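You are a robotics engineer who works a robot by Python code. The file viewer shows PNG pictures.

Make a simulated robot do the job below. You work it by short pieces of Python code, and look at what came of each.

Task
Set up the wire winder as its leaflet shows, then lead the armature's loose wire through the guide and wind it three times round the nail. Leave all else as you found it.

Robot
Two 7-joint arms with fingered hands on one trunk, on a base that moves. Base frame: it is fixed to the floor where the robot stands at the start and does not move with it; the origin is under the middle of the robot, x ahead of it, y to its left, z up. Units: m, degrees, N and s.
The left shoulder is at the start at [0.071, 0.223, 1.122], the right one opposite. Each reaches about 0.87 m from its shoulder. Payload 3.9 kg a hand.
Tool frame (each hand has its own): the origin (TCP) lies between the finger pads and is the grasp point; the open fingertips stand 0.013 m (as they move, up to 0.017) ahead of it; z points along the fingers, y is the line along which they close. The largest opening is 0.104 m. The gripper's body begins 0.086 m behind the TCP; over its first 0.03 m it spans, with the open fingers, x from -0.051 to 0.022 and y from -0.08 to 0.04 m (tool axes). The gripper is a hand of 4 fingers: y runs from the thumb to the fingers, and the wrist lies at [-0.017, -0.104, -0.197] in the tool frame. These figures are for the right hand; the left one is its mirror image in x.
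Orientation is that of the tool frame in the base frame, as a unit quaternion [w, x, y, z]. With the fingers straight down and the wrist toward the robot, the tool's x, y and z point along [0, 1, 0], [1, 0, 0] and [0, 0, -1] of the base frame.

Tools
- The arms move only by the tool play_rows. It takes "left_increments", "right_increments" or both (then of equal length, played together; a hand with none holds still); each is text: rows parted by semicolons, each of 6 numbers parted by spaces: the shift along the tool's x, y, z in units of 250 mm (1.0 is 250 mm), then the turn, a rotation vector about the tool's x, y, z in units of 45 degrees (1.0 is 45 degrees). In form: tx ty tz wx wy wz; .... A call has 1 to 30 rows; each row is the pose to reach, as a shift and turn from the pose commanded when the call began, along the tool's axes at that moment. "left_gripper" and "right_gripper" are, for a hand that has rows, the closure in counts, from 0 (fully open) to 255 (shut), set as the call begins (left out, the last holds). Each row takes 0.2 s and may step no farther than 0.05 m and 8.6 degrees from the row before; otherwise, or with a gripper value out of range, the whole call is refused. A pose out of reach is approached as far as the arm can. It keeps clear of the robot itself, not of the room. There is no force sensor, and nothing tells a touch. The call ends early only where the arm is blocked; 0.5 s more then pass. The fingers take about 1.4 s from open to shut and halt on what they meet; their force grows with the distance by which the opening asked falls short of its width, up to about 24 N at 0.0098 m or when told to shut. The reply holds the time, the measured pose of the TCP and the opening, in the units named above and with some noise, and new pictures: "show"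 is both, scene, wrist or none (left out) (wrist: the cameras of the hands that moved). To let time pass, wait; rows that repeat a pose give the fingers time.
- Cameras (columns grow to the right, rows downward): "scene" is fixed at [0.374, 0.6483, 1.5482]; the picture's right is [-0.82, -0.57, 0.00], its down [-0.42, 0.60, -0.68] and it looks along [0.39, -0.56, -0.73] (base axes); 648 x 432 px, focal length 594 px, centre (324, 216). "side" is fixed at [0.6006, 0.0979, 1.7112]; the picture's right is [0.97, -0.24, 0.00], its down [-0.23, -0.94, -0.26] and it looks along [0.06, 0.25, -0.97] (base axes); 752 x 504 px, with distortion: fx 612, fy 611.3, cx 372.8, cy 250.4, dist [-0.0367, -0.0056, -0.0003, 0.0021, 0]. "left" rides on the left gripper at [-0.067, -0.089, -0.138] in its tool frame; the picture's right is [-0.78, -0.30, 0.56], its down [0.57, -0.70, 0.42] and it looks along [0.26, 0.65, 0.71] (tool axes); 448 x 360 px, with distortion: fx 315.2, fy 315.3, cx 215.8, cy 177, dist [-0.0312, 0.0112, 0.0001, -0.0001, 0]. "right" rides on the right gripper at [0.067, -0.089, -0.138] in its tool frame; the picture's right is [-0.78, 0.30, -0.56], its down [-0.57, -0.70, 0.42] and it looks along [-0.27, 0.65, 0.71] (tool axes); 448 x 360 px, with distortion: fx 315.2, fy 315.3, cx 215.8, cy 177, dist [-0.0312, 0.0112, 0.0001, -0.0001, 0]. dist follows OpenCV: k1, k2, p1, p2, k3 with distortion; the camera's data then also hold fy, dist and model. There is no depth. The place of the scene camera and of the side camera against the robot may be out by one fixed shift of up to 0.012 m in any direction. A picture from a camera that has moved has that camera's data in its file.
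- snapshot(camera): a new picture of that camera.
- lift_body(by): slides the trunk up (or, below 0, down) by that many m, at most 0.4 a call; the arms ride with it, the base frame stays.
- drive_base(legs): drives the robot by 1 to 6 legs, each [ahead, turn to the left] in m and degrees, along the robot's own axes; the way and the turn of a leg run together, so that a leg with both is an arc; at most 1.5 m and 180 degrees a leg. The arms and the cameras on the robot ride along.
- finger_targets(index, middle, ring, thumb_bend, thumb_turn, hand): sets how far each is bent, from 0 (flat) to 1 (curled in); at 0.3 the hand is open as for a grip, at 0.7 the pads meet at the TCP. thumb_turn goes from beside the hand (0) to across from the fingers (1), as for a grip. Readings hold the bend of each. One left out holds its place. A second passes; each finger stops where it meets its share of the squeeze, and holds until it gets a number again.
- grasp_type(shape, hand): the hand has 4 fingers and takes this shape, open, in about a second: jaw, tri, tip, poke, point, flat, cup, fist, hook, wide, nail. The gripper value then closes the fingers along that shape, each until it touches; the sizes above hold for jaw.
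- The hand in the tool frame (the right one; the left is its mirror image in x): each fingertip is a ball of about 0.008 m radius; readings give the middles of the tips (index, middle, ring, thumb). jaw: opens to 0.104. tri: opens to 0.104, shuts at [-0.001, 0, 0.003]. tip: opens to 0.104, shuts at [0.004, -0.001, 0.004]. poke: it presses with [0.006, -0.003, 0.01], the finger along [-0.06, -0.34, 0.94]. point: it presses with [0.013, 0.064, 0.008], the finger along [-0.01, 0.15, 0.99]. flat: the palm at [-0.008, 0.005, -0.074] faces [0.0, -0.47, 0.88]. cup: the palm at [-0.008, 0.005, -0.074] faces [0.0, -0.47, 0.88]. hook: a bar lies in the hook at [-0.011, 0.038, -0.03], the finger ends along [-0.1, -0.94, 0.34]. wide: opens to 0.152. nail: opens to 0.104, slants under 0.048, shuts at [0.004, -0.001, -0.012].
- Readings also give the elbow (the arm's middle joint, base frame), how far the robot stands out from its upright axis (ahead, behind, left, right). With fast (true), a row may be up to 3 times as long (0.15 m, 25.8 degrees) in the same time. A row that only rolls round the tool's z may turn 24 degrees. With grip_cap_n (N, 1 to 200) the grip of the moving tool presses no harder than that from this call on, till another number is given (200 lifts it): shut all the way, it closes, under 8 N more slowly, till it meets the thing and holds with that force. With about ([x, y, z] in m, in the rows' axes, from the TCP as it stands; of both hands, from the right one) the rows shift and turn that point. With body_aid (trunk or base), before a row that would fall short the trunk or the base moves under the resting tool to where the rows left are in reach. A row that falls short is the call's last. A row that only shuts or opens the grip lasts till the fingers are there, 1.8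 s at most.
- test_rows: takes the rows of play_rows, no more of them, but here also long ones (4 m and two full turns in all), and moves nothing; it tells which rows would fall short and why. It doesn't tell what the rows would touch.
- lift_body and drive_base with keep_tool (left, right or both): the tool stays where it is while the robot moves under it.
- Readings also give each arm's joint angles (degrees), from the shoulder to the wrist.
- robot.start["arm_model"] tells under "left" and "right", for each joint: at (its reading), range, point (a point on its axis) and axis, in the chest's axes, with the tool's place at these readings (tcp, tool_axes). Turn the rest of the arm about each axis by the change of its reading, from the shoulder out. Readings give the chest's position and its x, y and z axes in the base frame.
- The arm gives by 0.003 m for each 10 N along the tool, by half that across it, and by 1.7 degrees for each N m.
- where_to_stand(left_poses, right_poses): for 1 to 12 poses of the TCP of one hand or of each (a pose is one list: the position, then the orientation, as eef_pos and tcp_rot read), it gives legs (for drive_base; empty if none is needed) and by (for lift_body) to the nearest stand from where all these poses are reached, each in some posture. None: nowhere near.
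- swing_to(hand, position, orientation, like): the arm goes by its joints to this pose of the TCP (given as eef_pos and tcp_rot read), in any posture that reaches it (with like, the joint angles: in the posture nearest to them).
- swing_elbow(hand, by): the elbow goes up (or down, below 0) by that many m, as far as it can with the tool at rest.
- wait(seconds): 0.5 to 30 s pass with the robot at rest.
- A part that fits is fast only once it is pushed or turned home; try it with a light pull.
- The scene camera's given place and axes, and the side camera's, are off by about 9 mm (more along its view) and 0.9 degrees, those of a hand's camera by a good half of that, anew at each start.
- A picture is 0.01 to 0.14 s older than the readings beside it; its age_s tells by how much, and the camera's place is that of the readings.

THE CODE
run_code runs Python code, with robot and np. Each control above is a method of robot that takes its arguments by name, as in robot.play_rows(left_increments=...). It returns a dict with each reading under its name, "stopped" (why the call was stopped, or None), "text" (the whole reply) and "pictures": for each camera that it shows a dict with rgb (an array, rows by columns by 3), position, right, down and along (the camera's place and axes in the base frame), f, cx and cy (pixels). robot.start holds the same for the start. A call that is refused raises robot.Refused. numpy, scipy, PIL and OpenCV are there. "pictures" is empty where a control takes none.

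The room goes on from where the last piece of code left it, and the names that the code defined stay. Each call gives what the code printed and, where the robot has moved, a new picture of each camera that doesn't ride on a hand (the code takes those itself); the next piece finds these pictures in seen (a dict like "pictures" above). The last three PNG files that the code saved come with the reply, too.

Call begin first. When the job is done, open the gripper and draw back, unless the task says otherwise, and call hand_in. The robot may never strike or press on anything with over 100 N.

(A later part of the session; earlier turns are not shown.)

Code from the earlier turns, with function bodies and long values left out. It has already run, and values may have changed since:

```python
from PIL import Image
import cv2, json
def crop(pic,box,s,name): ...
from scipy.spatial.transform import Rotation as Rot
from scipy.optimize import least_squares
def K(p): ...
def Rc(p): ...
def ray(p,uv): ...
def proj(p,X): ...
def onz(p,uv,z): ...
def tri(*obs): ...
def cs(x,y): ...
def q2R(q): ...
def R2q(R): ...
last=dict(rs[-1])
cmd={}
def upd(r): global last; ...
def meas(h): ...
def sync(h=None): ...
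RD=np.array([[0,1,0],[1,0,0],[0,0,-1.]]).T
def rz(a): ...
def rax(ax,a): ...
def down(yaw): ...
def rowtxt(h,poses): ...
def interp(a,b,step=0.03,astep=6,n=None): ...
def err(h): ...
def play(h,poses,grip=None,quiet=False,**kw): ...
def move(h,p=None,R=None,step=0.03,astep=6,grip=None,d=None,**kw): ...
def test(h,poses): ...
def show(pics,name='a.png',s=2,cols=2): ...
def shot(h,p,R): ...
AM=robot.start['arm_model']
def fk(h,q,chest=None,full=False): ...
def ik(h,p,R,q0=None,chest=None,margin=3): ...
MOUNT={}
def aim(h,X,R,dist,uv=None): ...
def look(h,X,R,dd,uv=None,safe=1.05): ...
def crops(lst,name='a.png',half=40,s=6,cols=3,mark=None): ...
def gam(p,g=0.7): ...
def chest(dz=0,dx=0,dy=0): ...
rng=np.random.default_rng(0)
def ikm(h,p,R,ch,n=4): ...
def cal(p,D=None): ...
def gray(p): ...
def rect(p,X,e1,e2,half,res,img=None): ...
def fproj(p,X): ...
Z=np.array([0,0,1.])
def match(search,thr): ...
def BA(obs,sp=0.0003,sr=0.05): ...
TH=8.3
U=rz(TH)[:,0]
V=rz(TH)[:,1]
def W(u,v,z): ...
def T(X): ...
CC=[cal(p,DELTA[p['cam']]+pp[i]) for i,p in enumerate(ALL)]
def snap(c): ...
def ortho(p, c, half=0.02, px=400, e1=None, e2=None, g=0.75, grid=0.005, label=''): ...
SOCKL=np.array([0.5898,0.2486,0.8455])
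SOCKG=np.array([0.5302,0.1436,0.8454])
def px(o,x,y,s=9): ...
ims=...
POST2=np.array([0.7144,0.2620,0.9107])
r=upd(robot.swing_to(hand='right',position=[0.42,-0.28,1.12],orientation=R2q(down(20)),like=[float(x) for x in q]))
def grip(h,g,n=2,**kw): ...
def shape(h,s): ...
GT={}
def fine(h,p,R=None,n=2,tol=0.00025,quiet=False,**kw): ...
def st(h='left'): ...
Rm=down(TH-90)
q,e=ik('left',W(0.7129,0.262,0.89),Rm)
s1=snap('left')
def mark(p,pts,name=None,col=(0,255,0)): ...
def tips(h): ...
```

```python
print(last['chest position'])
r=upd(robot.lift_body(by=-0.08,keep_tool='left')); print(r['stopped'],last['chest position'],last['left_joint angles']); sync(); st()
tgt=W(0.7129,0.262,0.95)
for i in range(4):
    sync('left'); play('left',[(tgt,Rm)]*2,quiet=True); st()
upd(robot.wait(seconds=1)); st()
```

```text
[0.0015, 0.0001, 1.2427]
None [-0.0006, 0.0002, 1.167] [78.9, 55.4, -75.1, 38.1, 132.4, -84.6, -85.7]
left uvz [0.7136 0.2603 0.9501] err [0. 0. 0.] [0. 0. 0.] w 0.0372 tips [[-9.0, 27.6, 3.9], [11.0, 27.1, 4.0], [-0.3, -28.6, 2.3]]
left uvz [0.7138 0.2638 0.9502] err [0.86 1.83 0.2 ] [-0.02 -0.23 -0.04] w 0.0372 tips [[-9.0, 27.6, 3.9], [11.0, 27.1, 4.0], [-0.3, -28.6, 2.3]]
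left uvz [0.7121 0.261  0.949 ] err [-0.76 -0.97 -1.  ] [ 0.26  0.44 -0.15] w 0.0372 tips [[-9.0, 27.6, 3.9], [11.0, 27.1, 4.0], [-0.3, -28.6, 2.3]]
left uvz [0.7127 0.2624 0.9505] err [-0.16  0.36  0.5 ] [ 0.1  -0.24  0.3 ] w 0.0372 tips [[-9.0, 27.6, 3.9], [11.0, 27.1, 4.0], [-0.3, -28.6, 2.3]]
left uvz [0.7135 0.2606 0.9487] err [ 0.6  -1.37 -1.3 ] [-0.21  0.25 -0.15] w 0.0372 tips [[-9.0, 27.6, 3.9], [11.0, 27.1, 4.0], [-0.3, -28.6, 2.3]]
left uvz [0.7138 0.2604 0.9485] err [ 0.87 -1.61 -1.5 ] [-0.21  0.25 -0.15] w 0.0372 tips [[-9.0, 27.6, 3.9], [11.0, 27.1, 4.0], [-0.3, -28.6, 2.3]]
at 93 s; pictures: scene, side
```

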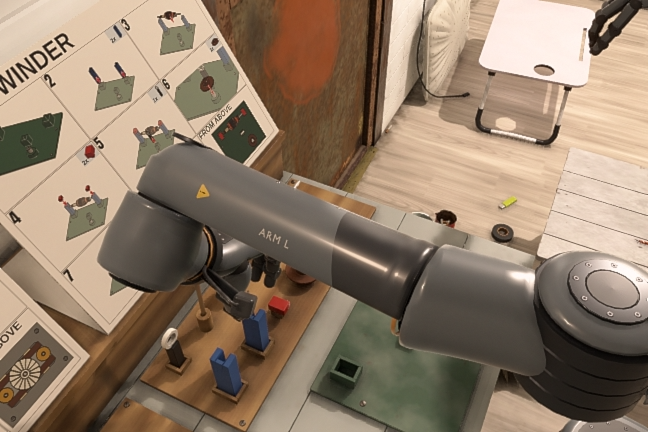

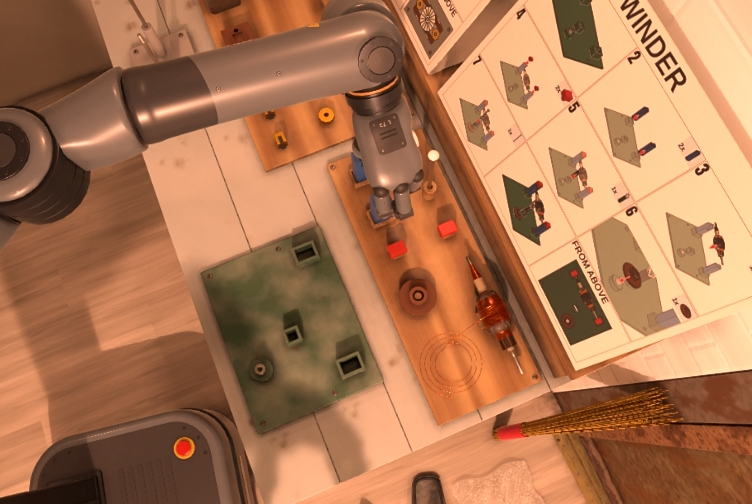

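```python
def lmoff(p,X,half=0.016,res=0.0003,ref=None):
    im,ok=rect(p,X,U,V,half+0.004,res); return im
def shift(refp,p,X,half=0.014,res=0.0002,e1=None,e2=None,search=0.005):
    e1=U if e1 is None else e1; e2=V if e2 is None else e2
    ref,_=rect(refp,X,e1,e2,half,res); im,_=rect(p,X,e1,e2,half+search,res)
    m=cv2.matchTemplate(im,ref,cv2.TM_CCOEFF_NORMED); _,v,_,(x,y)=cv2.minMaxLoc(m); c=(m.shape[0]-1)/2
    if x in(0,m.shape[1]-1) or y in(0,m.shape[0]-1): return np.array([99,99,v])
    dx=0.5*(m[y,x-1]-m[y,x+1])/(m[y,x-1]-2*m[y,x]+m[y,x+1]); dy=0.5*(m[y-1,x]-m[y+1,x])/(m[y-1,x]-2*m[y,x]+m[y+1,x])
    return np.array([(x+dx-c)*res*1000,(y+dy-c)*res*1000,v])
for i in range(8):
    play('left',[cmd['left']]*(1 if i<4 else 4),quiet=True); e,ea=err('left'); s=snap('left')
    print(np.round(T(e),1),np.round(T(ea),2),last['left_joint angles'],last['chest position'],np.round(shift(CC[13],s,W(*SOCKG)),2),np.round(shift(CC[13],s,W(0.7158,0.1261,0.845),half=0.02),2))
```

```text
[ 0.9 -1.5 -1.5] [-0.21  0.25 -0.15] [78.8, 54.9, -74.6, 37.1, 132.2, -85.4, -85.8] [-0.0004, 0.0002, 1.1669] [ 0.37 -0.42  0.99] [ 0.15 -0.33  0.93]
[ 0.9 -1.5 -1.5] [-0.21  0.25 -0.15] [78.8, 54.9, -74.7, 37.1, 132.2, -85.4, -85.8] [-0.0004, 0.0002, 1.1669] [ 0.41 -0.43  0.99] [ 0.17 -0.34  0.93]
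[ 0.9 -1.5 -1.5] [-0.21  0.25 -0.15] [78.8, 54.9, -74.6, 37.1, 132.2, -85.4, -85.8] [-0.0004, 0.0002, 1.1669] [ 0.38 -0.44  0.99] [ 0.18 -0.34  0.93]
[ 0.9 -1.5 -1.5] [-0.21  0.25 -0.15] [78.8, 54.9, -74.6, 37.1, 132.2, -85.4, -85.8] [-0.0004, 0.0002, 1.1669] [ 0.4  -0.45  0.99] [ 0.18 -0.34  0.93]
[ 0.9 -1.5 -1.5] [-0.21  0.25 -0.15] [78.8, 54.9, -74.6, 37.1, 132.2, -85.4, -85.8] [-0.0004, 0.0002, 1.1669] [ 0.39 -0.47  0.99] [ 0.16 -0.36  0.93]
[ 0.9 -1.5 -1.5] [-0.21  0.25 -0.15] [78.8, 54.9, -74.7, 37.1, 132.2, -85.4, -85.8] [-0.0004, 0.0002, 1.1669] [ 0.39 -0.48  0.99] [ 0.17 -0.4   0.93]
[ 0.9 -1.5 -1.5] [-0.21  0.25 -0.15] [78.8, 54.9, -74.6, 37.1, 132.2, -85.4, -85.8] [-0.0004, 0.0002, 1.1669] [ 0.39 -0.47  0.99] [ 0.17 -0.36  0.93]
[ 0.9 -1.5 -1.5] [-0.21  0.25 -0.15] [78.8, 54.9, -74.6, 37.1, 132.2, -85.4, -85.8] [-0.0004, 0.0002, 1.1669] [ 0.37 -0.47  0.99] [ 0.18 -0.38  0.93]
at 98 s; pictures: scene, side
```

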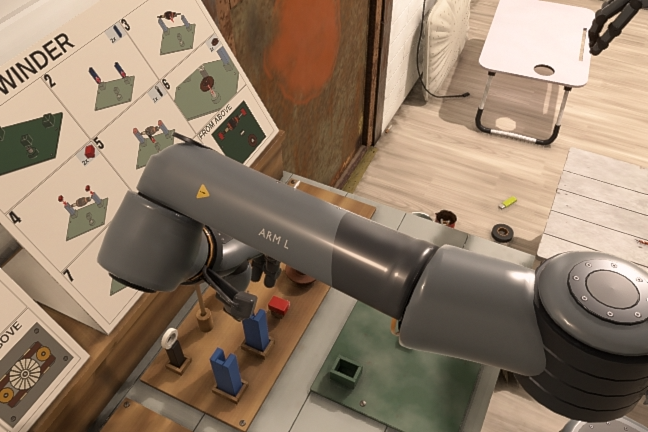

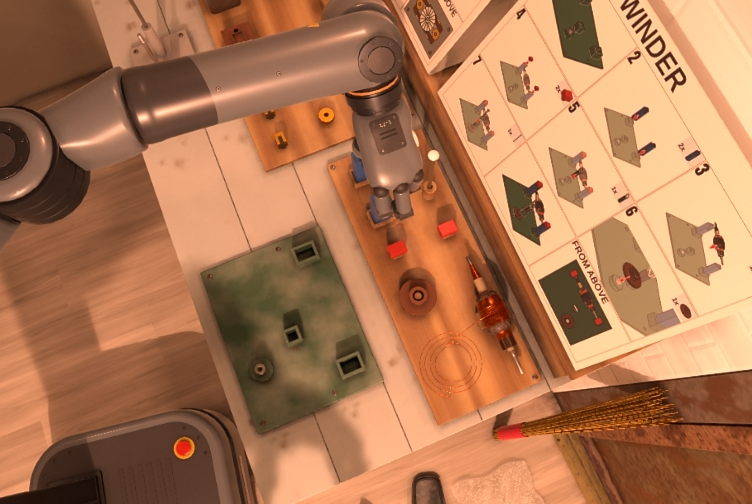

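```python
for d in [V*0.0005]*5+[-V*0.0005]*5+[Z*0.0005]*4+[-Z*0.001]*4+[-U*0.0005]*3+[U*0.0005]*3:
    a=meas('left')[0]; move('left',d=d,quiet=True); e,ea=err('left')
    print(np.round(T(d)*1000,1),'->',np.round(T(meas('left')[0]-a)*1000,1),'err',np.round(T(e),1),np.round(T(ea),2),last['left_joint angles'],last['chest position'][2])
```

```text
[-0.   0.5  0. ] -> [0. 0. 0.] err [ 0.9 -2.  -1.5] [-0.21  0.25 -0.15] [78.8, 54.9, -74.6, 37.1, 132.2, -85.4, -85.8] 1.1669
[-0.   0.5  0. ] -> [-1.2  2.4  0.9] err [-0.3 -0.1 -0.6] [-0.1   0.24 -0.15] [78.8, 55.0, -74.6, 37.2, 132.2, -85.4, -85.8] 1.1669
[-0.   0.5  0. ] -> [ 1.3  1.4 -0.4] err [ 1.   0.8 -1. ] [-0.21  0.25 -0.15] [78.8, 54.6, -74.4, 36.2, 132.0, -85.8, -86.3] 1.1669
[-0.   0.5  0. ] -> [-0.  -0.3  0.1] err [ 1.   0.  -0.9] [-0.21  0.25 -0.15] [78.8, 54.6, -74.4, 36.2, 132.0, -85.8, -86.2] 1.1669
[-0.   0.5  0. ] -> [-0.2  0.6 -0.1] err [ 0.8  0.1 -1. ] [-0.21  0.25 -0.15] [78.8, 54.6, -74.4, 36.2, 132.0, -85.8, -86.3] 1.1669
[ 0.  -0.5  0. ] -> [-1.3 -1.6  1.6] err [-0.6 -1.   0.6] [-0.21  0.25 -0.15] [78.9, 54.4, -74.4, 36.0, 131.9, -85.9, -86.2] 1.1669
[ 0.  -0.5  0. ] -> [ 0.6 -0.2  0.4] err [ 0.  -0.7  1. ] [-0.1   0.24 -0.15] [78.8, 54.9, -74.5, 36.9, 132.1, -85.6, -85.9] 1.1669
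[ 0.  -0.5  0. ] -> [0.  0.3 0. ] err [0.1 0.1 1. ] [-0.21  0.25 -0.15] [78.8, 54.9, -74.5, 36.9, 132.1, -85.6, -85.9] 1.1669
[ 0.  -0.5  0. ] -> [ 0.  -0.5 -2.1] err [ 0.1  0.1 -1.1] [-0.21  0.25 -0.15] [78.8, 54.6, -74.4, 36.4, 132.0, -85.7, -86.0] 1.1669
[ 0.  -0.5  0. ] -> [-0.  -0.1  0.2] err [ 0.1  0.5 -0.9] [-0.21  0.25 -0.15] [78.8, 54.5, -74.4, 36.5, 132.0, -85.7, -86.0] 1.1669
[0.  0.  0.5] -> [ 0.1 -0.1 -0.1] err [ 0.1  0.4 -1.5] [-0.21  0.25 -0.15] [78.8, 54.5, -74.4, 36.5, 132.0, -85.7, -86.0] 1.1669
[0.  0.  0.5] -> [-0.3 -1.3  0.4] err [-0.1 -0.9 -1.6] [-0.21  0.25 -0.15] [78.8, 55.1, -74.5, 37.5, 132.1, -85.4, -85.6] 1.1669
[0.  0.  0.5] -> [-0.3  0.5  1.4] err [-0.5 -0.4 -0.7] [-0.21  0.25 -0.04] [78.8, 55.1, -74.5, 37.5, 132.1, -85.4, -85.5] 1.1669
[0.  0.  0.5] -> [0.  0.  0.1] err [-0.5 -0.4 -1.1] [-0.21  0.25 -0.04] [78.8, 55.1, -74.5, 37.5, 132.1, -85.4, -85.5] 1.1669
[ 0.  0. -1.] -> [0. 0. 0.] err [-0.5 -0.4 -0.1] [-0.21  0.25 -0.04] [78.8, 55.1, -74.5, 37.5, 132.1, -85.4, -85.5] 1.1669
[ 0.  0. -1.] -> [ 1.2 -1.  -0.6] err [ 0.7 -1.4  0.3] [-0.21  0.25 -0.04] [78.8, 55.0, -74.4, 37.3, 132.0, -85.4, -85.6] 1.1669
[ 0.  0. -1.] -> [-1.1  2.4 -1.6] err [-0.4  1.  -0.3] [-0.21  0.25 -0.04] [78.6, 55.0, -74.3, 37.3, 132.0, -85.4, -85.8] 1.1669
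[ 0.  0. -1.] -> [-1.3  0.3 -0.6] err [-1.6  1.3  0.1] [-0.21  0.25 -0.04] [78.5, 54.8, -74.3, 37.0, 131.9, -85.4, -85.9] 1.1669
[-0.5 -0.   0. ] -> [-0.  -0.1  0. ] err [-1.2  1.2  0.1] [-0.21  0.25 -0.04] [78.5, 54.8, -74.3, 37.0, 131.9, -85.4, -85.9] 1.1669
[-0.5 -0.   0. ] -> [-0.4 -1.8 -0.6] err [-1.  -0.6 -0.5] [-0.1   0.24 -0.04] [78.4, 55.3, -74.4, 38.0, 132.1, -85.0, -85.6] 1.1669
[-0.5 -0.   0. ] -> [ 0.   0.  -0.1] err [-0.5 -0.6 -0.6] [-0.21  0.25 -0.04] [78.4, 55.3, -74.4, 38.0, 132.1, -85.0, -85.6] 1.1669
[0.5 0.  0. ] -> [0.  0.1 0. ] err [-1.  -0.5 -0.6] [-0.21  0.25 -0.04] [78.4, 55.3, -74.4, 38.0, 132.1, -85.0, -85.6] 1.1669
[0.5 0.  0. ] -> [ 0.1 -0.1  0. ] err [-1.4 -0.6 -0.6] [-0.21  0.25 -0.04] [78.4, 55.3, -74.4, 38.0, 132.1, -85.0, -85.6] 1.1669
[0.5 0.  0. ] -> [2.3 1.1 0.6] err [0.4 0.5 0. ] [-0.21  0.25 -0.04] [78.5, 54.6, -74.2, 36.7, 131.8, -85.4, -86.0] 1.1669
at 107 s; pictures: scene, side
```

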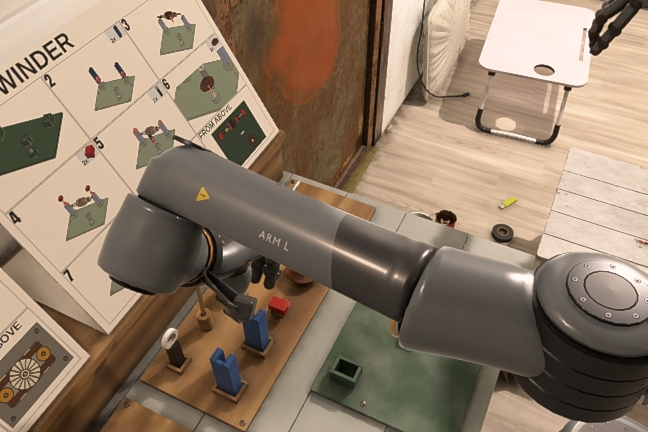

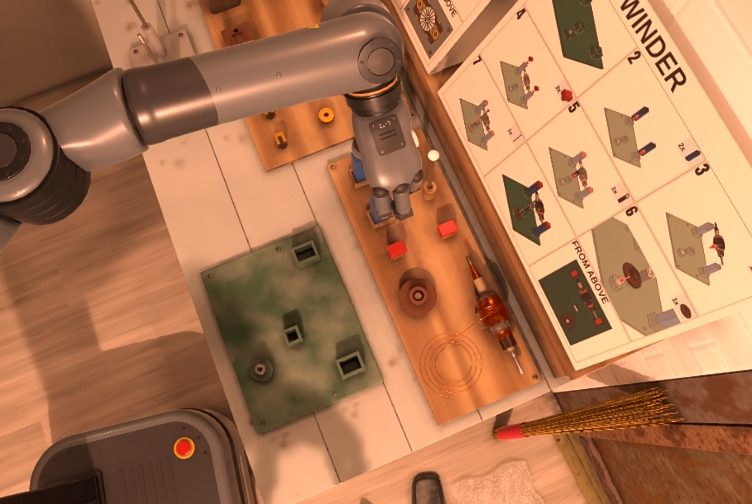

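```python
def fine(h,p,R=None,n=10,tol=0.5,tolz=1.0,gain=0.4,quiet=False,**kw):
    p=np.array(p,float); R=cmd[h][1] if R is None else R
    r=move(h,p,R,quiet=True,**kw)
    if r['stopped']: return r
    for i in range(n):
        pm,Rr=meas(h); e=pm-p; w=Rot.from_matrix(Rr@R.T).as_rotvec()
        if np.linalg.norm(e[:2])*1000<tol and abs(e[2])*1000<tolz and np.degrees(np.linalg.norm(w))<0.45: break
        if np.linalg.norm(e)>0.005: break
        r=play(h,[(cmd[h][0]-gain*e,Rot.from_rotvec(-gain*w).as_matrix()@cmd[h][1])],quiet=True)
    pm,Rr=meas(h)
    if not quiet: print(h,'uvz',T(pm),'off',np.round(T(pm-p)*1000,1),np.round(T(np.degrees(Rot.from_matrix(Rr@R.T).as_rotvec())),2),'w',last[h+'_grip_width'],'it',i)
    return r
fine('left',W(0.7129,0.262,0.925),Rm,step=0.01,tol=0.8)
fine('left',W(0.7129,0.262,0.890),Rm,step=0.008)
s1=snap('left')
grip('left',255,grip_cap_n=6); st()
grip('left',255,grip_cap_n=200); st()
s2=snap('left'); show([s1,s2],s=1.6)
```

```text
left uvz [0.7124 0.2622 0.9245] off [-0.5  0.2 -0.5] [-0.21  0.25 -0.04] w 0.0372 it 1
left uvz [0.7131 0.2617 0.8906] off [ 0.2 -0.3  0.6] [ 0.11 -0.12 -0.04] w 0.0372 it 9
left uvz [0.7132 0.2619 0.8904] err [ 0.09 -0.51  0.52] [0.12 0.06 0.03] w 0.0123 tips [[-8.9, 14.7, 4.6], [11.2, 14.1, 3.3], [0.5, -17.6, 2.9]]
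left uvz [0.7132 0.2624 0.8896] err [ 0.16 -0.02 -0.28] [0.12 0.06 0.03] w 0.0116 tips [[-7.8, 12.3, 4.5], [11.4, 13.1, 2.8], [0.2, -14.7, 3.1]]
at 117 s; pictures: scene, side, a.png
```

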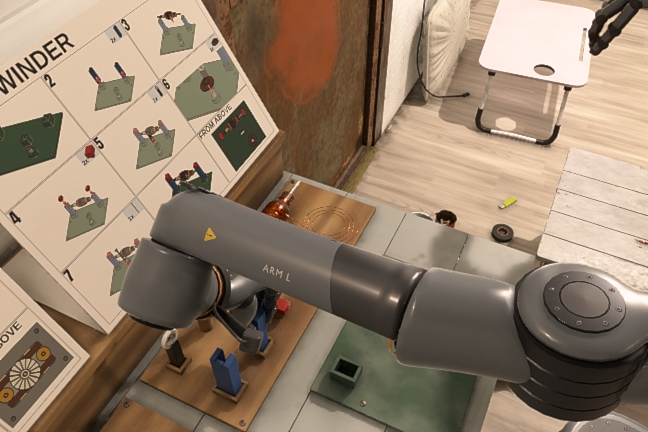

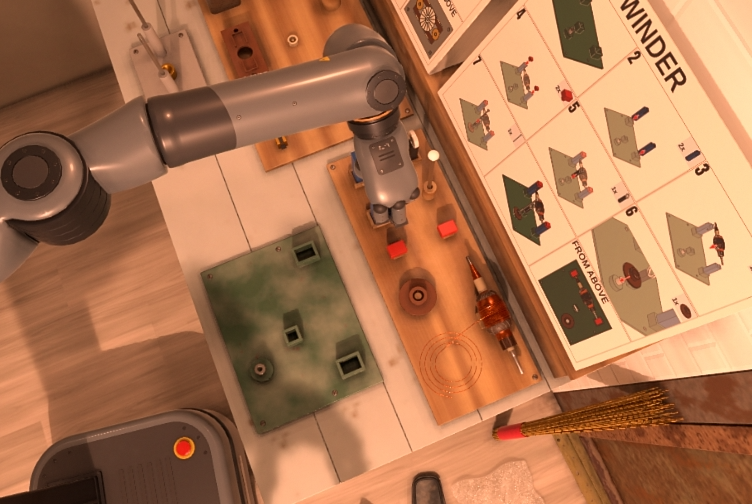

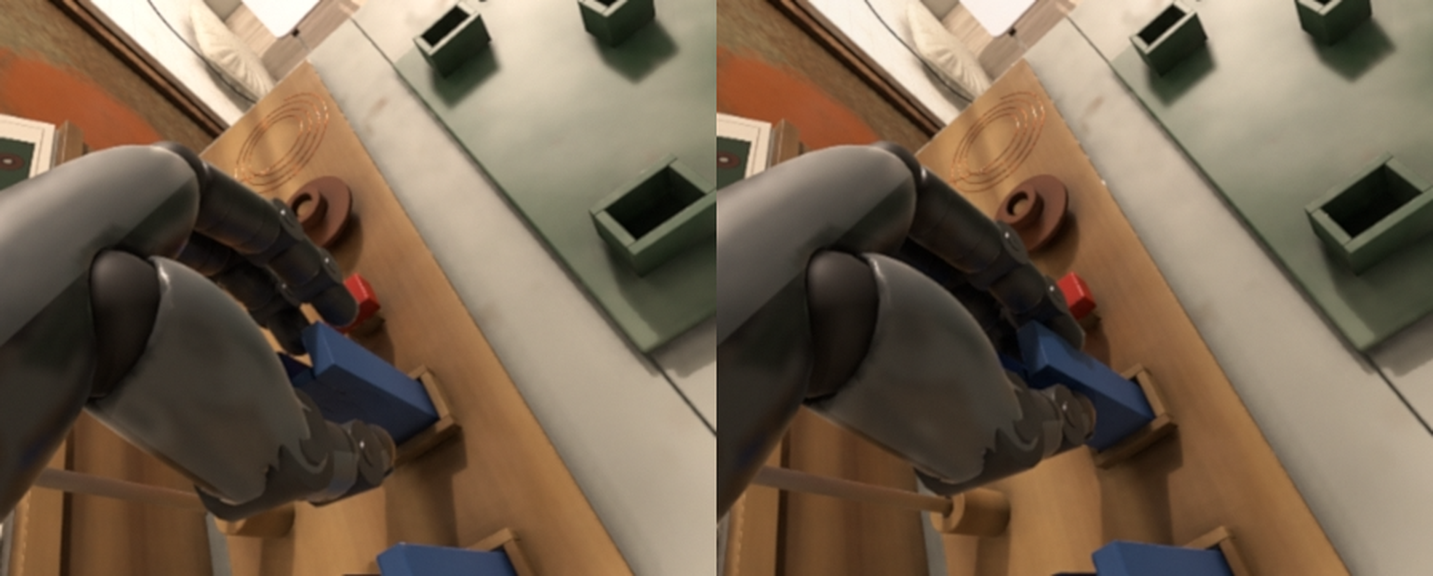

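```python
def box(c,R,sz):  # c centre, sz full sizes -> list of edges
    s=np.array(sz)/2; E=[]
    for ax in range(3):
        o=[i for i in range(3) if i!=ax]
        for a in(-1,1):
            for b in(-1,1):
                p=np.zeros(3);p[o[0]]=a*s[o[0]];p[o[1]]=b*s[o[1]];q=p.copy();p[ax]=-s[ax];q[ax]=s[ax]
                n1=np.zeros(3);n1[o[0]]=a;n2=np.zeros(3);n2[o[1]]=b
                E.append((c+R@p,c+R@q,R@n1,R@n2))
    return E
def vis(p,E,sil=False):
    out=[]
    for a,b,n1,n2 in E:
        d=p['position']-(a+b)/2; f1=d@n1>0;f2=d@n2>0
        if (f1!=f2) or (not sil and f1 and f2): out.append((a,b))
    return out
def over(p,edges,X,half=50,s=6,g=0.75,pts=()):
    c=proj(p,X); x0,y0=int(round(c[0]))-half,int(round(c[1]))-half
    im=np.array(Image.fromarray(gam(p,g)['rgb']).crop((x0,y0,x0+2*half,y0+2*half)).resize((2*half*s,2*half*s),Image.BICUBIC))
    for k,EE in enumerate(edges):
        col=[(0,255,0),(255,255,0),(255,0,255)][k%3]
        for a,b in EE:
            uv=(fproj(p,np.linspace(a,b,max(2,int(np.linalg.norm(a-b)/0.0015))))-[x0,y0]+.5)*s
            for q in uv: cv2.circle(im,(int(q[0]*16),int(q[1]*16)),14,col,-1,cv2.LINE_AA,4)
    for X in pts:
        q=(proj(p,X)-[x0,y0]+.5)*s; cv2.drawMarker(im,(int(q[0]),int(q[1])),(255,255,0),cv2.MARKER_CROSS,9)
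    return im
RT=rz(TH); PSZ=(0.0257,0.0175,0.085)
def tohand(h,c,R): p,Rr=meas(h); return Rr.T@(c-p),Rr.T@R
def fromhand(h,o): p,Rr=meas(h); return p+Rr@o[0],Rr@o[1]
held=tohand('left',W(0.7144,0.2620,0.9107-0.0425),RT)
move('left',d=Z*0.016,step=0.004); move('left',d=Z*0.03,step=0.01); st()
sL=snap('left'); sS=snap('scene'); c,R=fromhand('left',held)
show([over(p,[vis(p,box(c,R,PSZ))],c,half=h,s=s) for p,h,s in((sL,60,7),(sS,42,10))],s=1)
```

```text
left at [0.6665 0.3634 0.906 ] err mm [-1.2  0.8  0.1] deg [ 0.1 -0.   0. ] w 0.0115
left at [0.6675 0.3618 0.9363] err mm [-0.2 -0.8  0.4] deg [ 0.1 -0.   0. ] w 0.0115
left uvz [0.7127 0.2617 0.9363] err [-0.35 -0.75  0.42] [ 0.11 -0.05  0.03] w 0.0115 tips [[-7.8, 12.3, 4.5], [11.4, 13.1, 2.8], [0.2, -14.7, 3.1]]
at 120 s; pictures: scene, side, a.png
```

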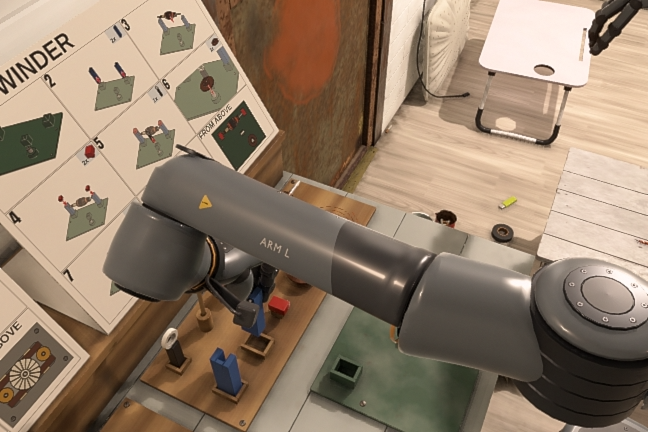

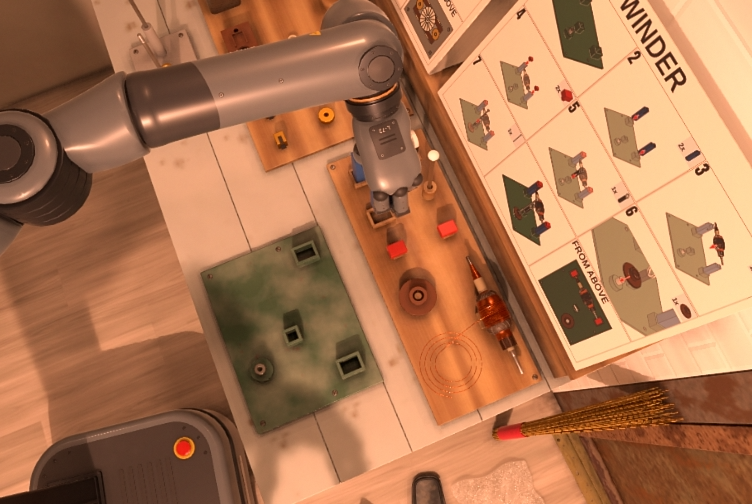

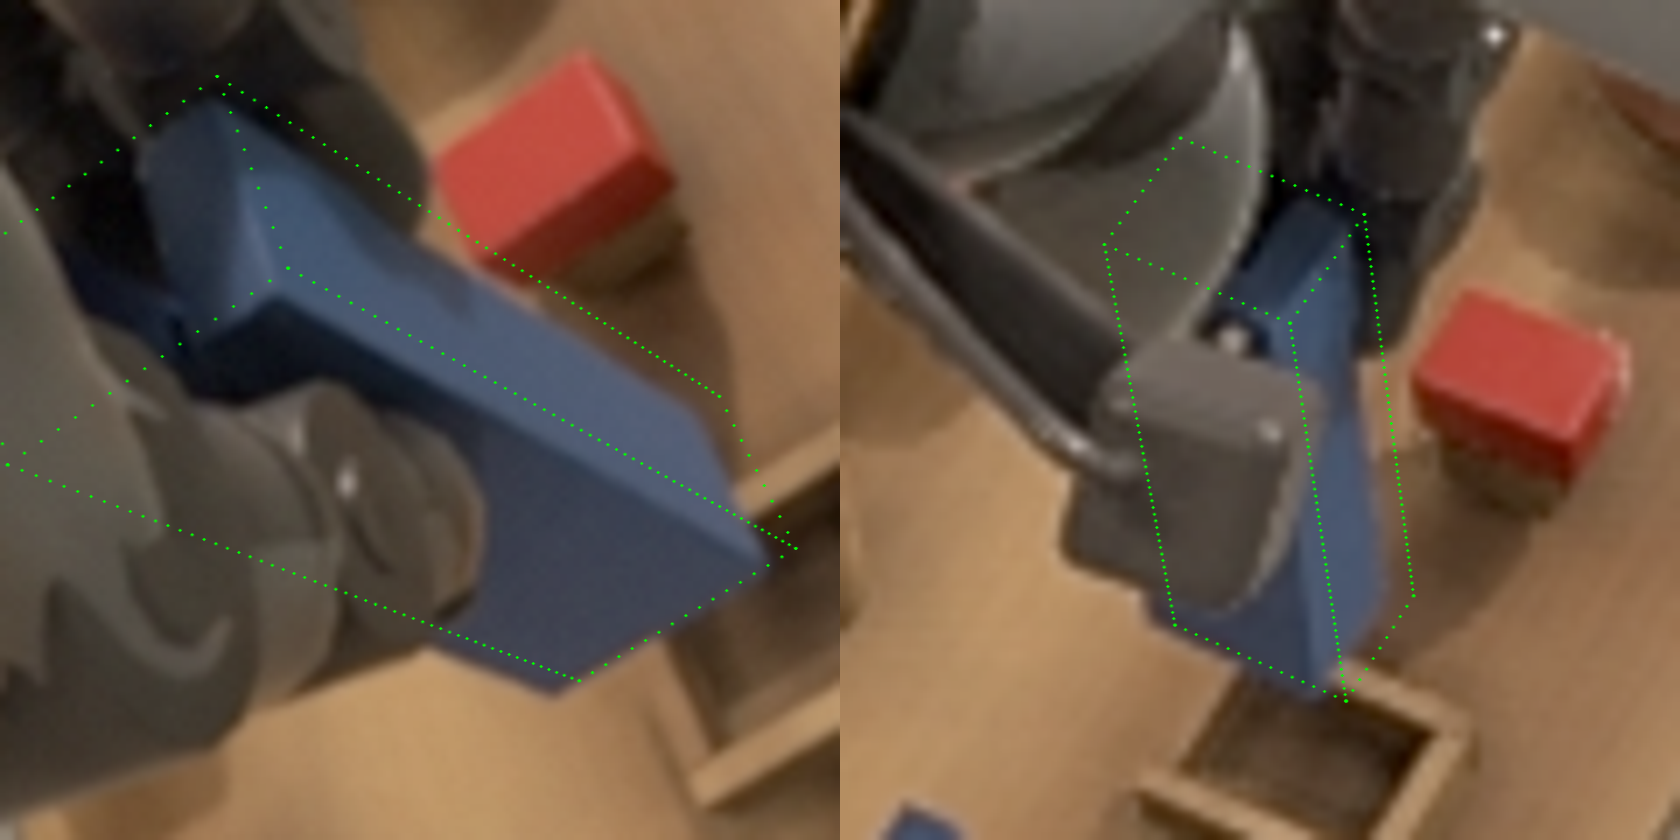

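```python
move('left',d=Z*0.02); 
def place(h,held,c,R):  # tool pose that puts held object at c,R
    Rt=R@held[1].T; return c-Rt@held[0],Rt
fine('left',*place('left',held,W(SOCKL[0],SOCKL[1],0.8455+0.0425+0.03),RT),tol=2,tolz=2)
def ikbest(h,p,R,n=12,ch=None):
    rg=np.array(AM[h]['range']); out=[]
    for k in range(n):
        s=np.array([rng.uniform(0,80),rng.uniform(20,70),rng.uniform(-70,10),90,rng.uniform(-120,120),rng.choice([-70,70]),rng.uniform(-100,100)])
        q,e=ik(h,np.array(p),R,s,ch)
        if e<0.5: out.append((float(np.minimum(q-rg[:,0],rg[:,1]-q).min()),np.round(q,0)))
    return sorted(out,key=lambda a:-a[0])
Rv=rz(TH+45)@rax((0,1,0),-15)@RD
pv=aim('right',W(0.59,0.25,0.86),Rv,0.30,(120,170)); print(T(pv), T(pv+Rv@MOUNT['right'][0]))
for o in ikbest('right',pv,Rv): print(o)
```

```text
left at [0.6684 0.3632 0.9544] err mm [ 0.7  0.6 -1.5] deg [ 0.1 -0.   0.1] w 0.0115
left uvz [0.588  0.2488 0.9389] off [-0.7 -0.2 -0.5] [-0.36 -0.2   0.11] w 0.0116 it 0
[0.5637 0.1348 0.9495] [0.4285 0.0952 1.0599]
(44.58638053217068, array([ 68.,  23., -71.,  99.,  37., -50.,  46.]))
(43.942378460025466, array([ 81.,  28., -84., 100.,  39., -41.,  59.]))
(43.93940530375144, array([ 81.,  28., -84., 100.,  39., -41.,  59.]))
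(43.72099230548049, array([ 64.,  21., -67.,  99.,  35., -53.,  41.]))
(41.61542089005539, array([ 61.,  19., -64.,  99.,  34., -55.,  38.]))
(37.82011524831247, array([ 56.,  15., -59.,  98.,  32., -59.,  32.]))
(29.54131556502091, array([  95.,   28.,  -89.,   82., -109.,   29., -142.]))
(26.13026938759063, array([ 114.,   25., -121.,   96.,   14.,  -15.,  118.]))
(21.20125227571583, array([  82.,   27.,  -73.,   83., -117.,   39., -151.]))
(20.1078758278961, array([ 41.,  -3., -43.,  95.,  20., -69.,  12.]))
(18.861522021933723, array([ 121.,   21., -128.,   90.,  -12.,   -9.,  152.]))
(7.521165661395393, array([ 33., -15., -35.,  93.,  11., -73.,  -0.]))
at 122 s; pictures: scene, side
```

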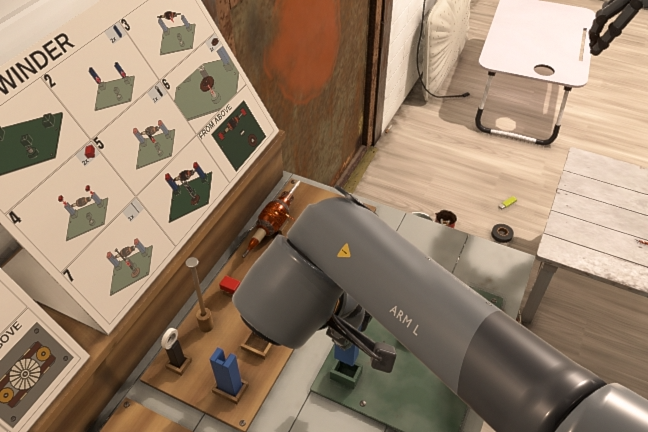

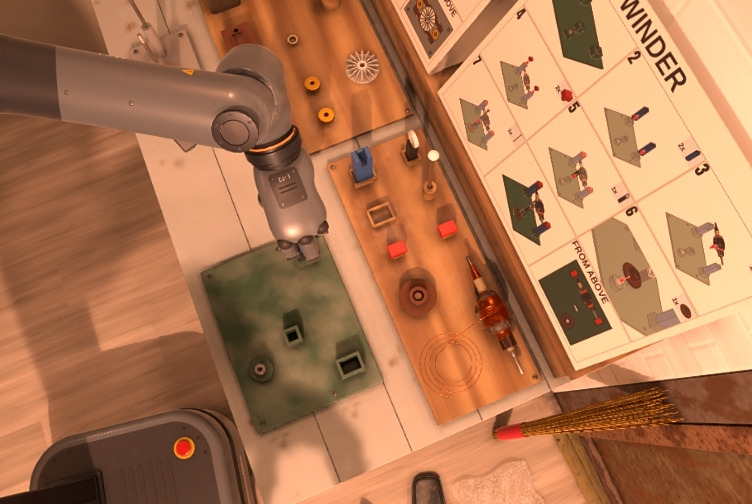

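```python
shape('right','tri'); grip('right',200)
pr=np.array([0.48,-0.10,1.08]); q,e=ik('right',pr,Rv,[60,25,-60,100,30,-60,30]); print(q,e)
r=upd(robot.swing_to(hand='right',position=pr.tolist(),orientation=R2q(Rv),like=[float(x) for x in q])); sync('right'); print(r['stopped'],last['right_joint angles'])
move('right',pv+Z*0.04,Rv); move('right',pv,Rv)
st()
sL=snap('left'); sR=snap('right'); c,R=fromhand('left',held)
def sock(c,sz,wall=0.004): return [e[:2] for e in box(W(*c),RT,(sz[0],sz[1],1e-6))[:8:2]]
def rim(c,sz):
    P4=[W(c[0]+a*sz[0]/2,c[1]+b*sz[1]/2,c[2]) for a,b in((1,1),(1,-1),(-1,-1),(-1,1))]; return [(P4[i],P4[(i+1)%4]) for i in range(4)]
show([over(p,[vis(p,box(c,R,PSZ)),rim(SOCKL,(0.0267,0.0187))],c-Z*0.015,half=h,s=s) for p,h,s in((sL,70,6),(sR,70,6))],s=1)
```

```text
[ 27.6102  43.3246  -5.3503 138.8494  69.3097 -85.2552   8.7519] 0.00034599324607955984
None [35.2, 80.2, -18.9, 140.0, 86.2, -52.6, 14.8]
right at [0.5407 0.2132 0.9907] err mm [ 2.4 -1.6  1.2] deg [ 0.1 -0.1 -0.1] w 0.0219
right at [0.5396 0.2154 0.9496] err mm [1.3 0.6 0.1] deg [ 0.1 -0.1 -0.1] w 0.0219
left uvz [0.5884 0.249  0.9388] err [-0.24 -0.02 -0.6 ] [-0.33  0.14 -0.  ] w 0.0111 tips [[-7.8, 12.3, 4.5], [10.4, 13.1, 3.2], [0.3, -14.7, 2.7]]
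at 133 s; pictures: scene, side, a.png
```

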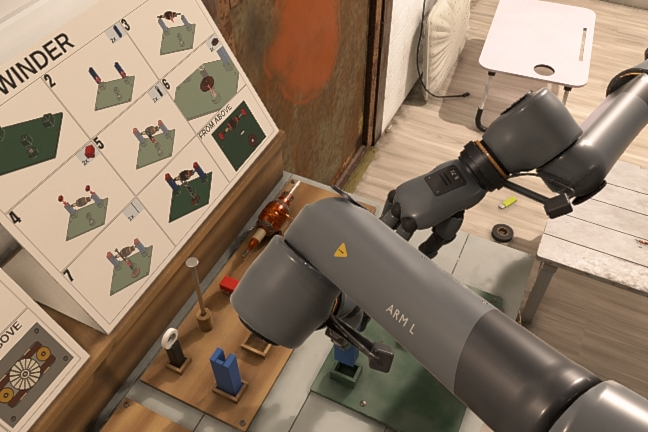

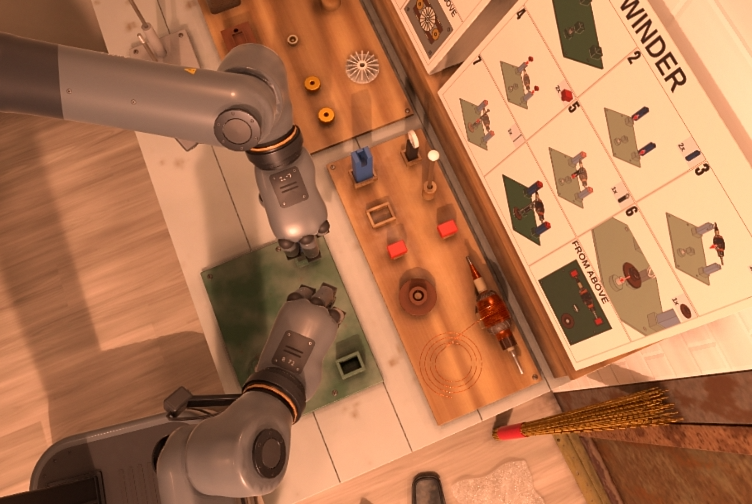

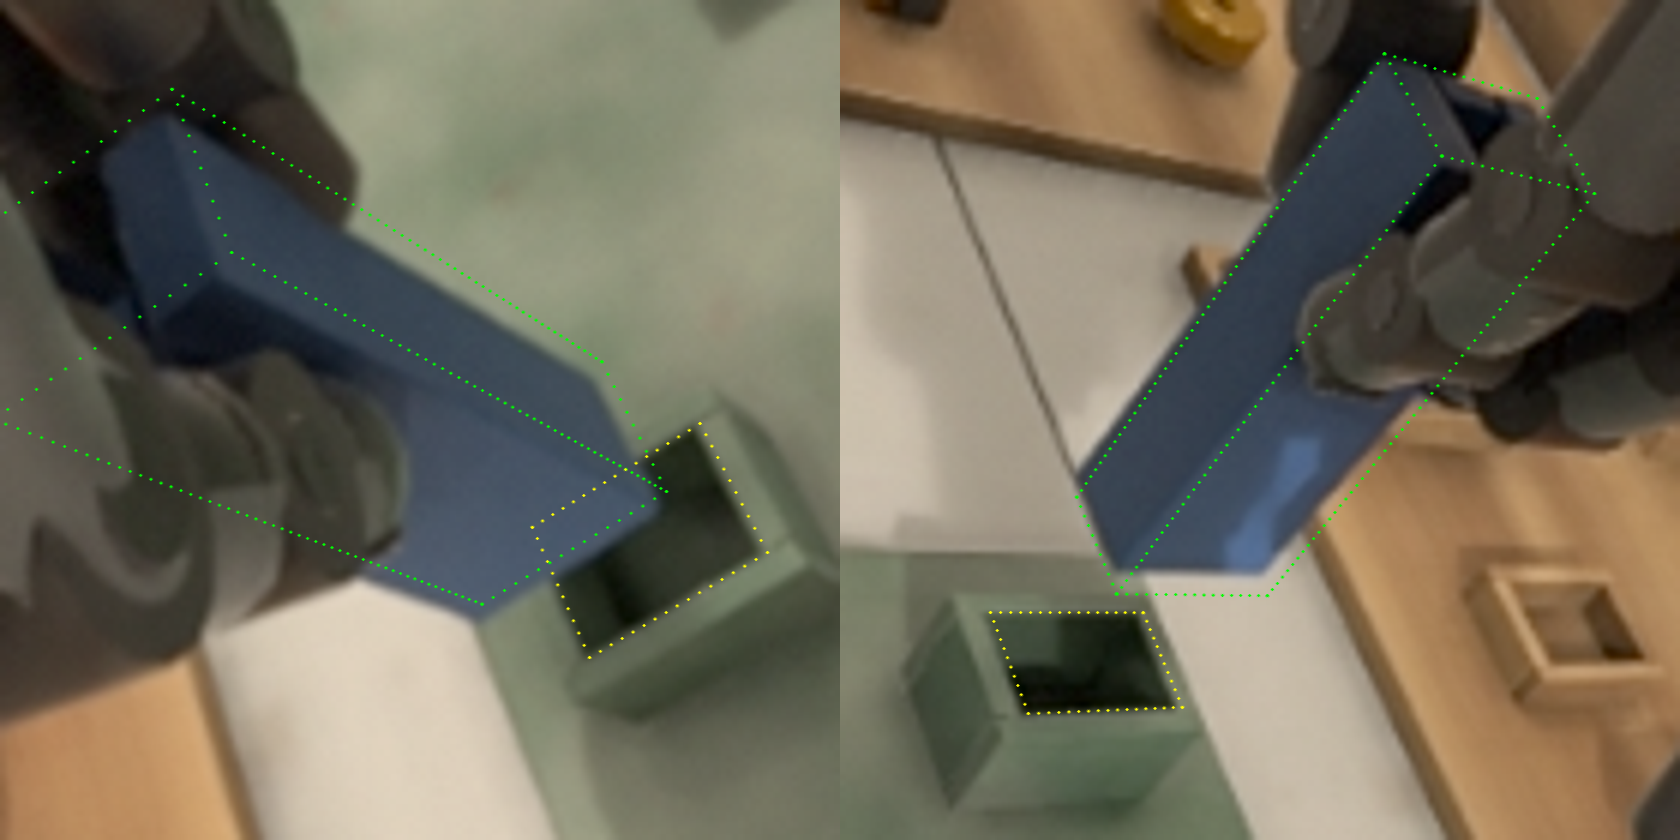

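```python
from scipy.ndimage import map_coordinates
def chan(p,kind):
    a=np.asarray(p['rgb']).astype(np.float32); R_,G_,B_=a[...,0],a[...,1],a[...,2]
    if kind=='blue': return (B_-R_), (B_-R_)/(R_+G_+B_+10)>0.07
    if kind=='red': return (R_-G_), (R_-G_)/(R_+G_+B_+10)>0.25
    if kind=='dark': return -a.mean(2), a.mean(2)<80
    if kind=='bright': return a.mean(2), a.mean(2)>150
def efit(pics,edgef,c0,R0,kind='blue',ks=(7,5,3,2),prior=(0.004,5),extra=None,verbose=True,thr=4):
    # edgef(p,c,R,x)->list of (a,b) silhouette edges
    ne=0 if extra is None else len(extra); x=np.zeros(6+ne)
    def pose(x): return c0+x[:3],Rot.from_rotvec(x[3:6]).as_matrix()@R0
    CH=[chan(p,kind) for p in pics]
    for k in ks:
        c,R=pose(x); data=[]
        for p,(ch,mk) in zip(pics,CH):
            cc=proj(p,c)
            for ei,(a,b) in enumerate(edgef(p,c,R,x[6:])):
                ua,ub=fproj(p,np.array([a,b])); L=np.linalg.norm(ub-ua)
                if L<1.5: continue
                t=(ub-ua)/L; n=np.array([-t[1],t[0]]); 
                if n@((ua+ub)/2-cc)<0: n=-n
                m=max(1,int((L-3)/1.5)); 
                for f in (np.linspace(2/L,1-2/L,m) if m>1 else [0.5]):
                    X=a+(b-a)*f; u=fproj(p,X[None])[0]; s=np.arange(-k-1,k+1.01,0.25); q=u+s[:,None]*n
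                    if q.min()<1 or q[:,0].max()>ch.shape[1]-2 or q[:,1].max()>ch.shape[0]-2: continue
                    pr=sum(map_coordinates(ch,[q[:,1]+w*t[1],q[:,0]+w*t[0]],order=1) for w in(-.7,0,.7))/3
                    g=pr[:-8]-pr[8:]; i=np.argmax(g)
                    if i in(0,len(g)-1) or g[i]<thr*2: continue
                    lo=max(0,i-4);hi=min(len(g),i+5); w=np.clip(g[lo:hi]-0.6*g[i],0,None); sp=(w*s[4:-4][lo:hi]).sum()/w.sum()
                    qi=u+(sp-2)*n
                    if not mk[int(round(qi[1])),int(round(qi[0]))]: continue
                    data.append((pics.index(p) if False else [id(z) for z in pics].index(id(p)),ei,f,u+sp*n,n))
        def res(xx):
            c2,R2=pose(xx); r=[]
            for pi,p in enumerate(pics):
                E=edgef(p,c2,R2,xx[6:]); dd=[d for d in data if d[0]==pi and d[1]<len(E)]
                if dd:
                    X=np.array([E[d[1]][0]+(E[d[1]][1]-E[d[1]][0])*d[2] for d in dd]); r.append(((fproj(p,X)-np.array([d[3] for d in dd]))*np.array([d[4] for d in dd])).sum(1)/0.5)
            return np.concatenate(r+[xx[:3]/prior[0],xx[3:6]/np.radians(prior[1])]+([xx[6:]/np.array(extra)] if ne else []))
        s=least_squares(res,x,loss='cauchy',f_scale=max(1,k/2),x_scale=np.r_[[1e-3]*3,[1e-2]*3,[1e-3]*ne]); x=s.x
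    c,R=pose(x); r=np.abs(s.fun[:len(data)])*0.5
    if verbose: print('fit n',len(data),'med px',np.round(np.median(r),2),'out',np.round((r>1).mean(),2),'d',np.round(T(x[:3])*1000,1),'tilt uvz',np.round(np.degrees(Rot.from_matrix(RT.T@R).as_rotvec()),1),'extra',np.round(x[6:]*1000,1))
    return c,R,x[6:]
def postE(p,c,R,x): return vis(p,box(c,R,np.array(PSZ)+(x if len(x) else 0)),True)
c1,R1,ex=efit([sL,sR],postE,c,R,extra=[.001,.001,.002])
print(T(c1-R1[:,2]*(0.085+ex[2])/2))
show([over(p,[vis(p,box(c1,R1,np.array(PSZ)+ex)),rim(SOCKL,(0.0267,0.0187))],c-Z*0.015,half=h,s=s) for p,h,s in((sL,70,5),(sR,70,5))],s=1)
```

```text
fit n 213 med px 0.21 out 0.01 d [0.9 2.5 1.1] tilt uvz [ 0.2  0.5 -0.8] extra [-0.2 -0.9  0. ]
[0.5901 0.2511 0.876 ]
at 133 s; pictures: a.png
```

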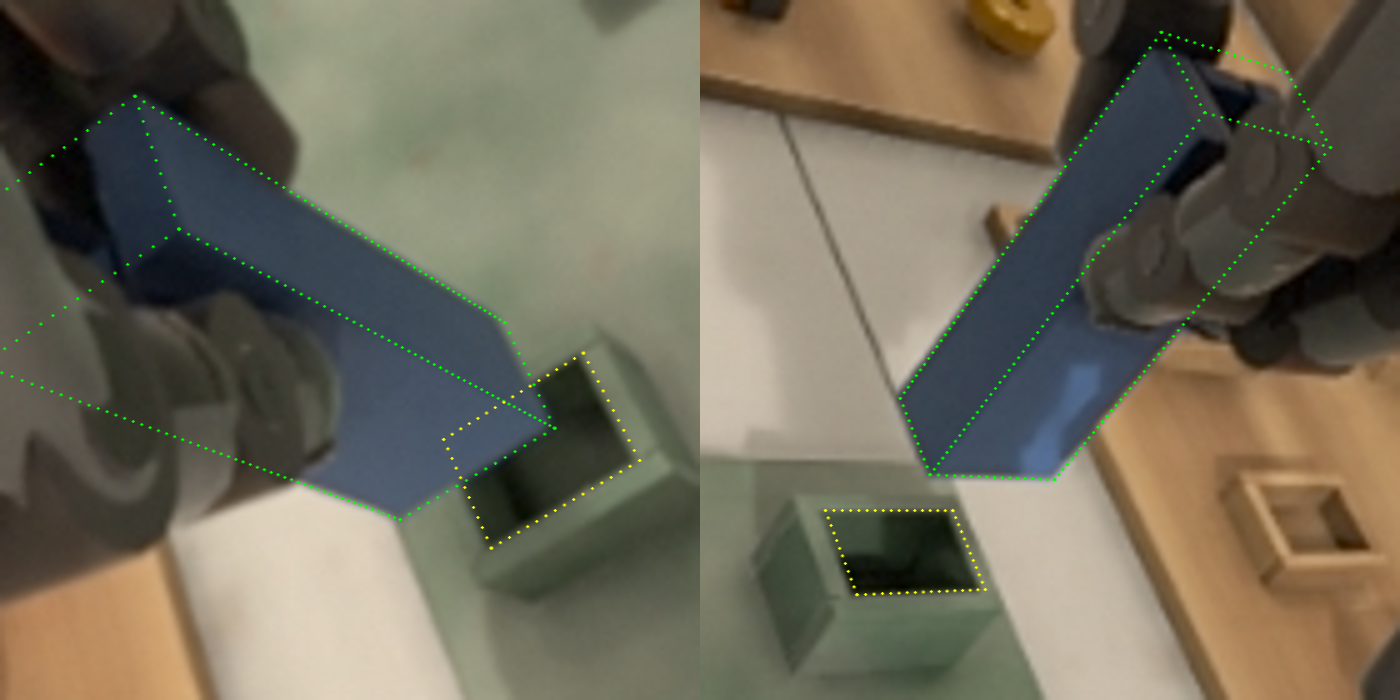

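```python
PSZ=(0.0255,0.017,0.084)
def refit(held,edgef=postE,kind='blue',h='left',cams=('left','right'),**kw):
    pics=[snap(c) for c in cams]; c,R=fromhand(h,held); c,R,ex=efit(pics,edgef,c,R,kind,**kw); return tohand(h,c,R),pics,c,R
held=tohand('left',c1-Z*0.0005,R1)
def postat(S,zb): return W(S[0],S[1],zb+PSZ[2]/2)
fine('left',*place('left',held,postat(SOCKL,0.8455+0.003),RT),step=0.008)
held,pics,c,R=refit(held,ks=(4,3,2)); print('foot',T(c-R[:,2]*0.042)-SOCKL)
show([over(p,[vis(p,box(c,R,PSZ)),rim(SOCKL,(0.0267,0.0187))],W(*SOCKL)+Z*.005,half=35,s=10) for p in pics],s=1)
```

```text
left uvz [0.5875 0.2465 0.9117] off [-0.1 -0.2  0.4] [-0.15 -0.17  0.12] w 0.0112 it 2
fit n 206 med px 0.23 out 0.01 d [-0.3 -0.7 -0.7] tilt uvz [0.4 0.1 1.8] extra []
foot [-0.0004 -0.0007  0.0027]
at 135 s; pictures: scene, side, a.png
```

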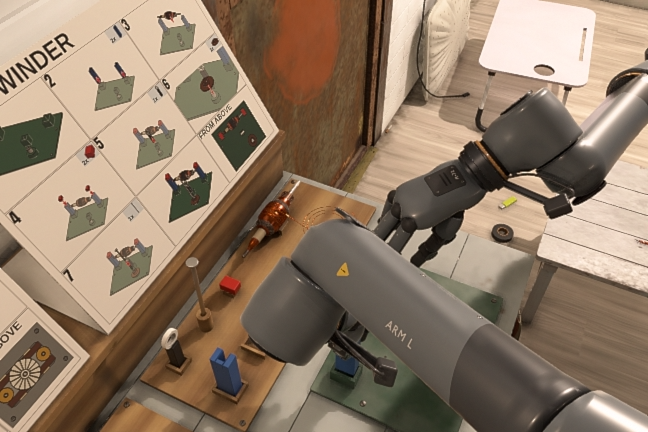

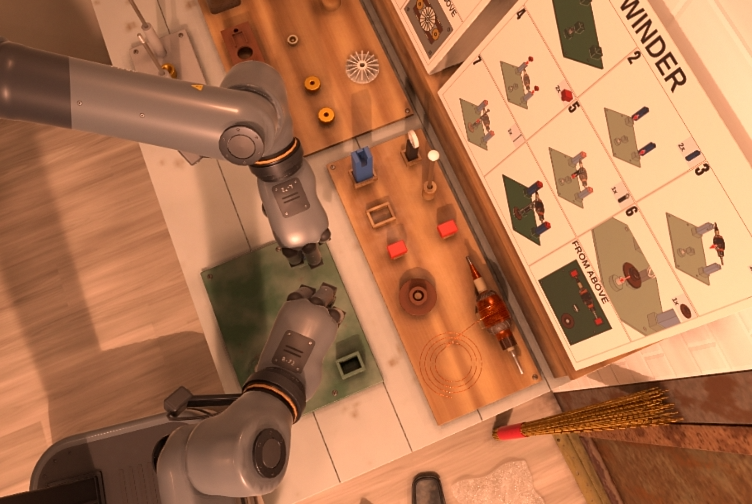

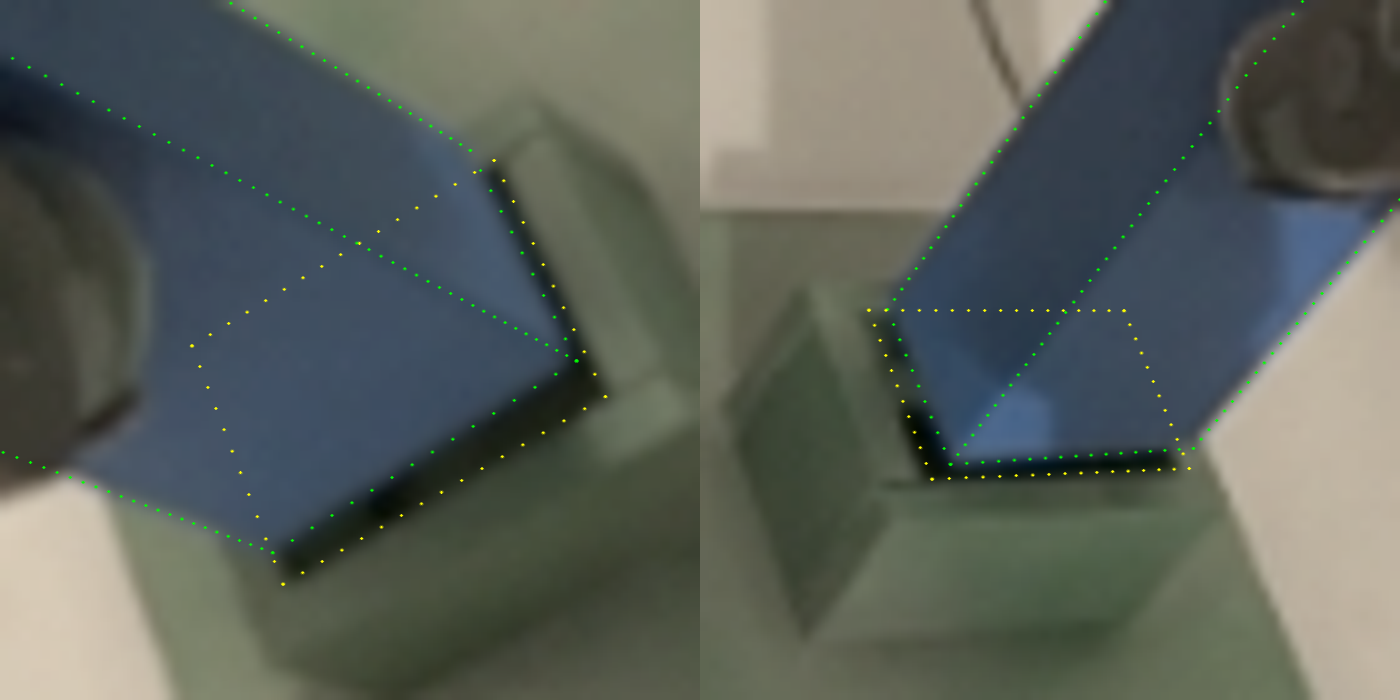

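```python
held=tohand('left',c,rz(-0.8)@R)
fine('left',*place('left',held,postat(SOCKL,0.8455+0.002),RT),tol=0.35)
move('left',d=-Z*0.007,step=0.002,quiet=True); st()
def postE_up(zmin):
    def f(p,c,R,x):
        out=[]
        for a,b in vis(p,box(c,R,PSZ),True):
            la,lb=(a-c)@R[:,2],(b-c)@R[:,2]
            if la<zmin and lb<zmin: continue
            if la<zmin: a=a+(b-a)*(zmin-la)/(lb-la)
            if lb<zmin: b=b+(a-b)*(zmin-lb)/(la-lb)
            out.append((a,b))
        return out
    return f
pics=[snap('left'),snap('right')]; c,R=fromhand('left',held); print(T(c)-[0,0,.042]-SOCKL)
show([over(p,[vis(p,box(c,R,PSZ)),rim(SOCKL,(0.0267,0.0187))],c-Z*0.005,half=60,s=6) for p in pics],s=1)
```

```text
left uvz [0.5877 0.2476 0.9106] off [-0.1 -0.1 -0.4] [-0.21  0.02  0.08] w 0.0113 it 3
left uvz [0.5878 0.246  0.9078] err [ 0.31 -1.31  3.6 ] [-0.5   0.08  0.24] w 0.0113 tips [[-7.8, 12.3, 4.5], [10.6, 13.3, 3.1], [-0.1, -15.3, 3.3]]
[ 0.     -0.0017 -0.0012]
at 138 s; pictures: scene, side, a.png
```

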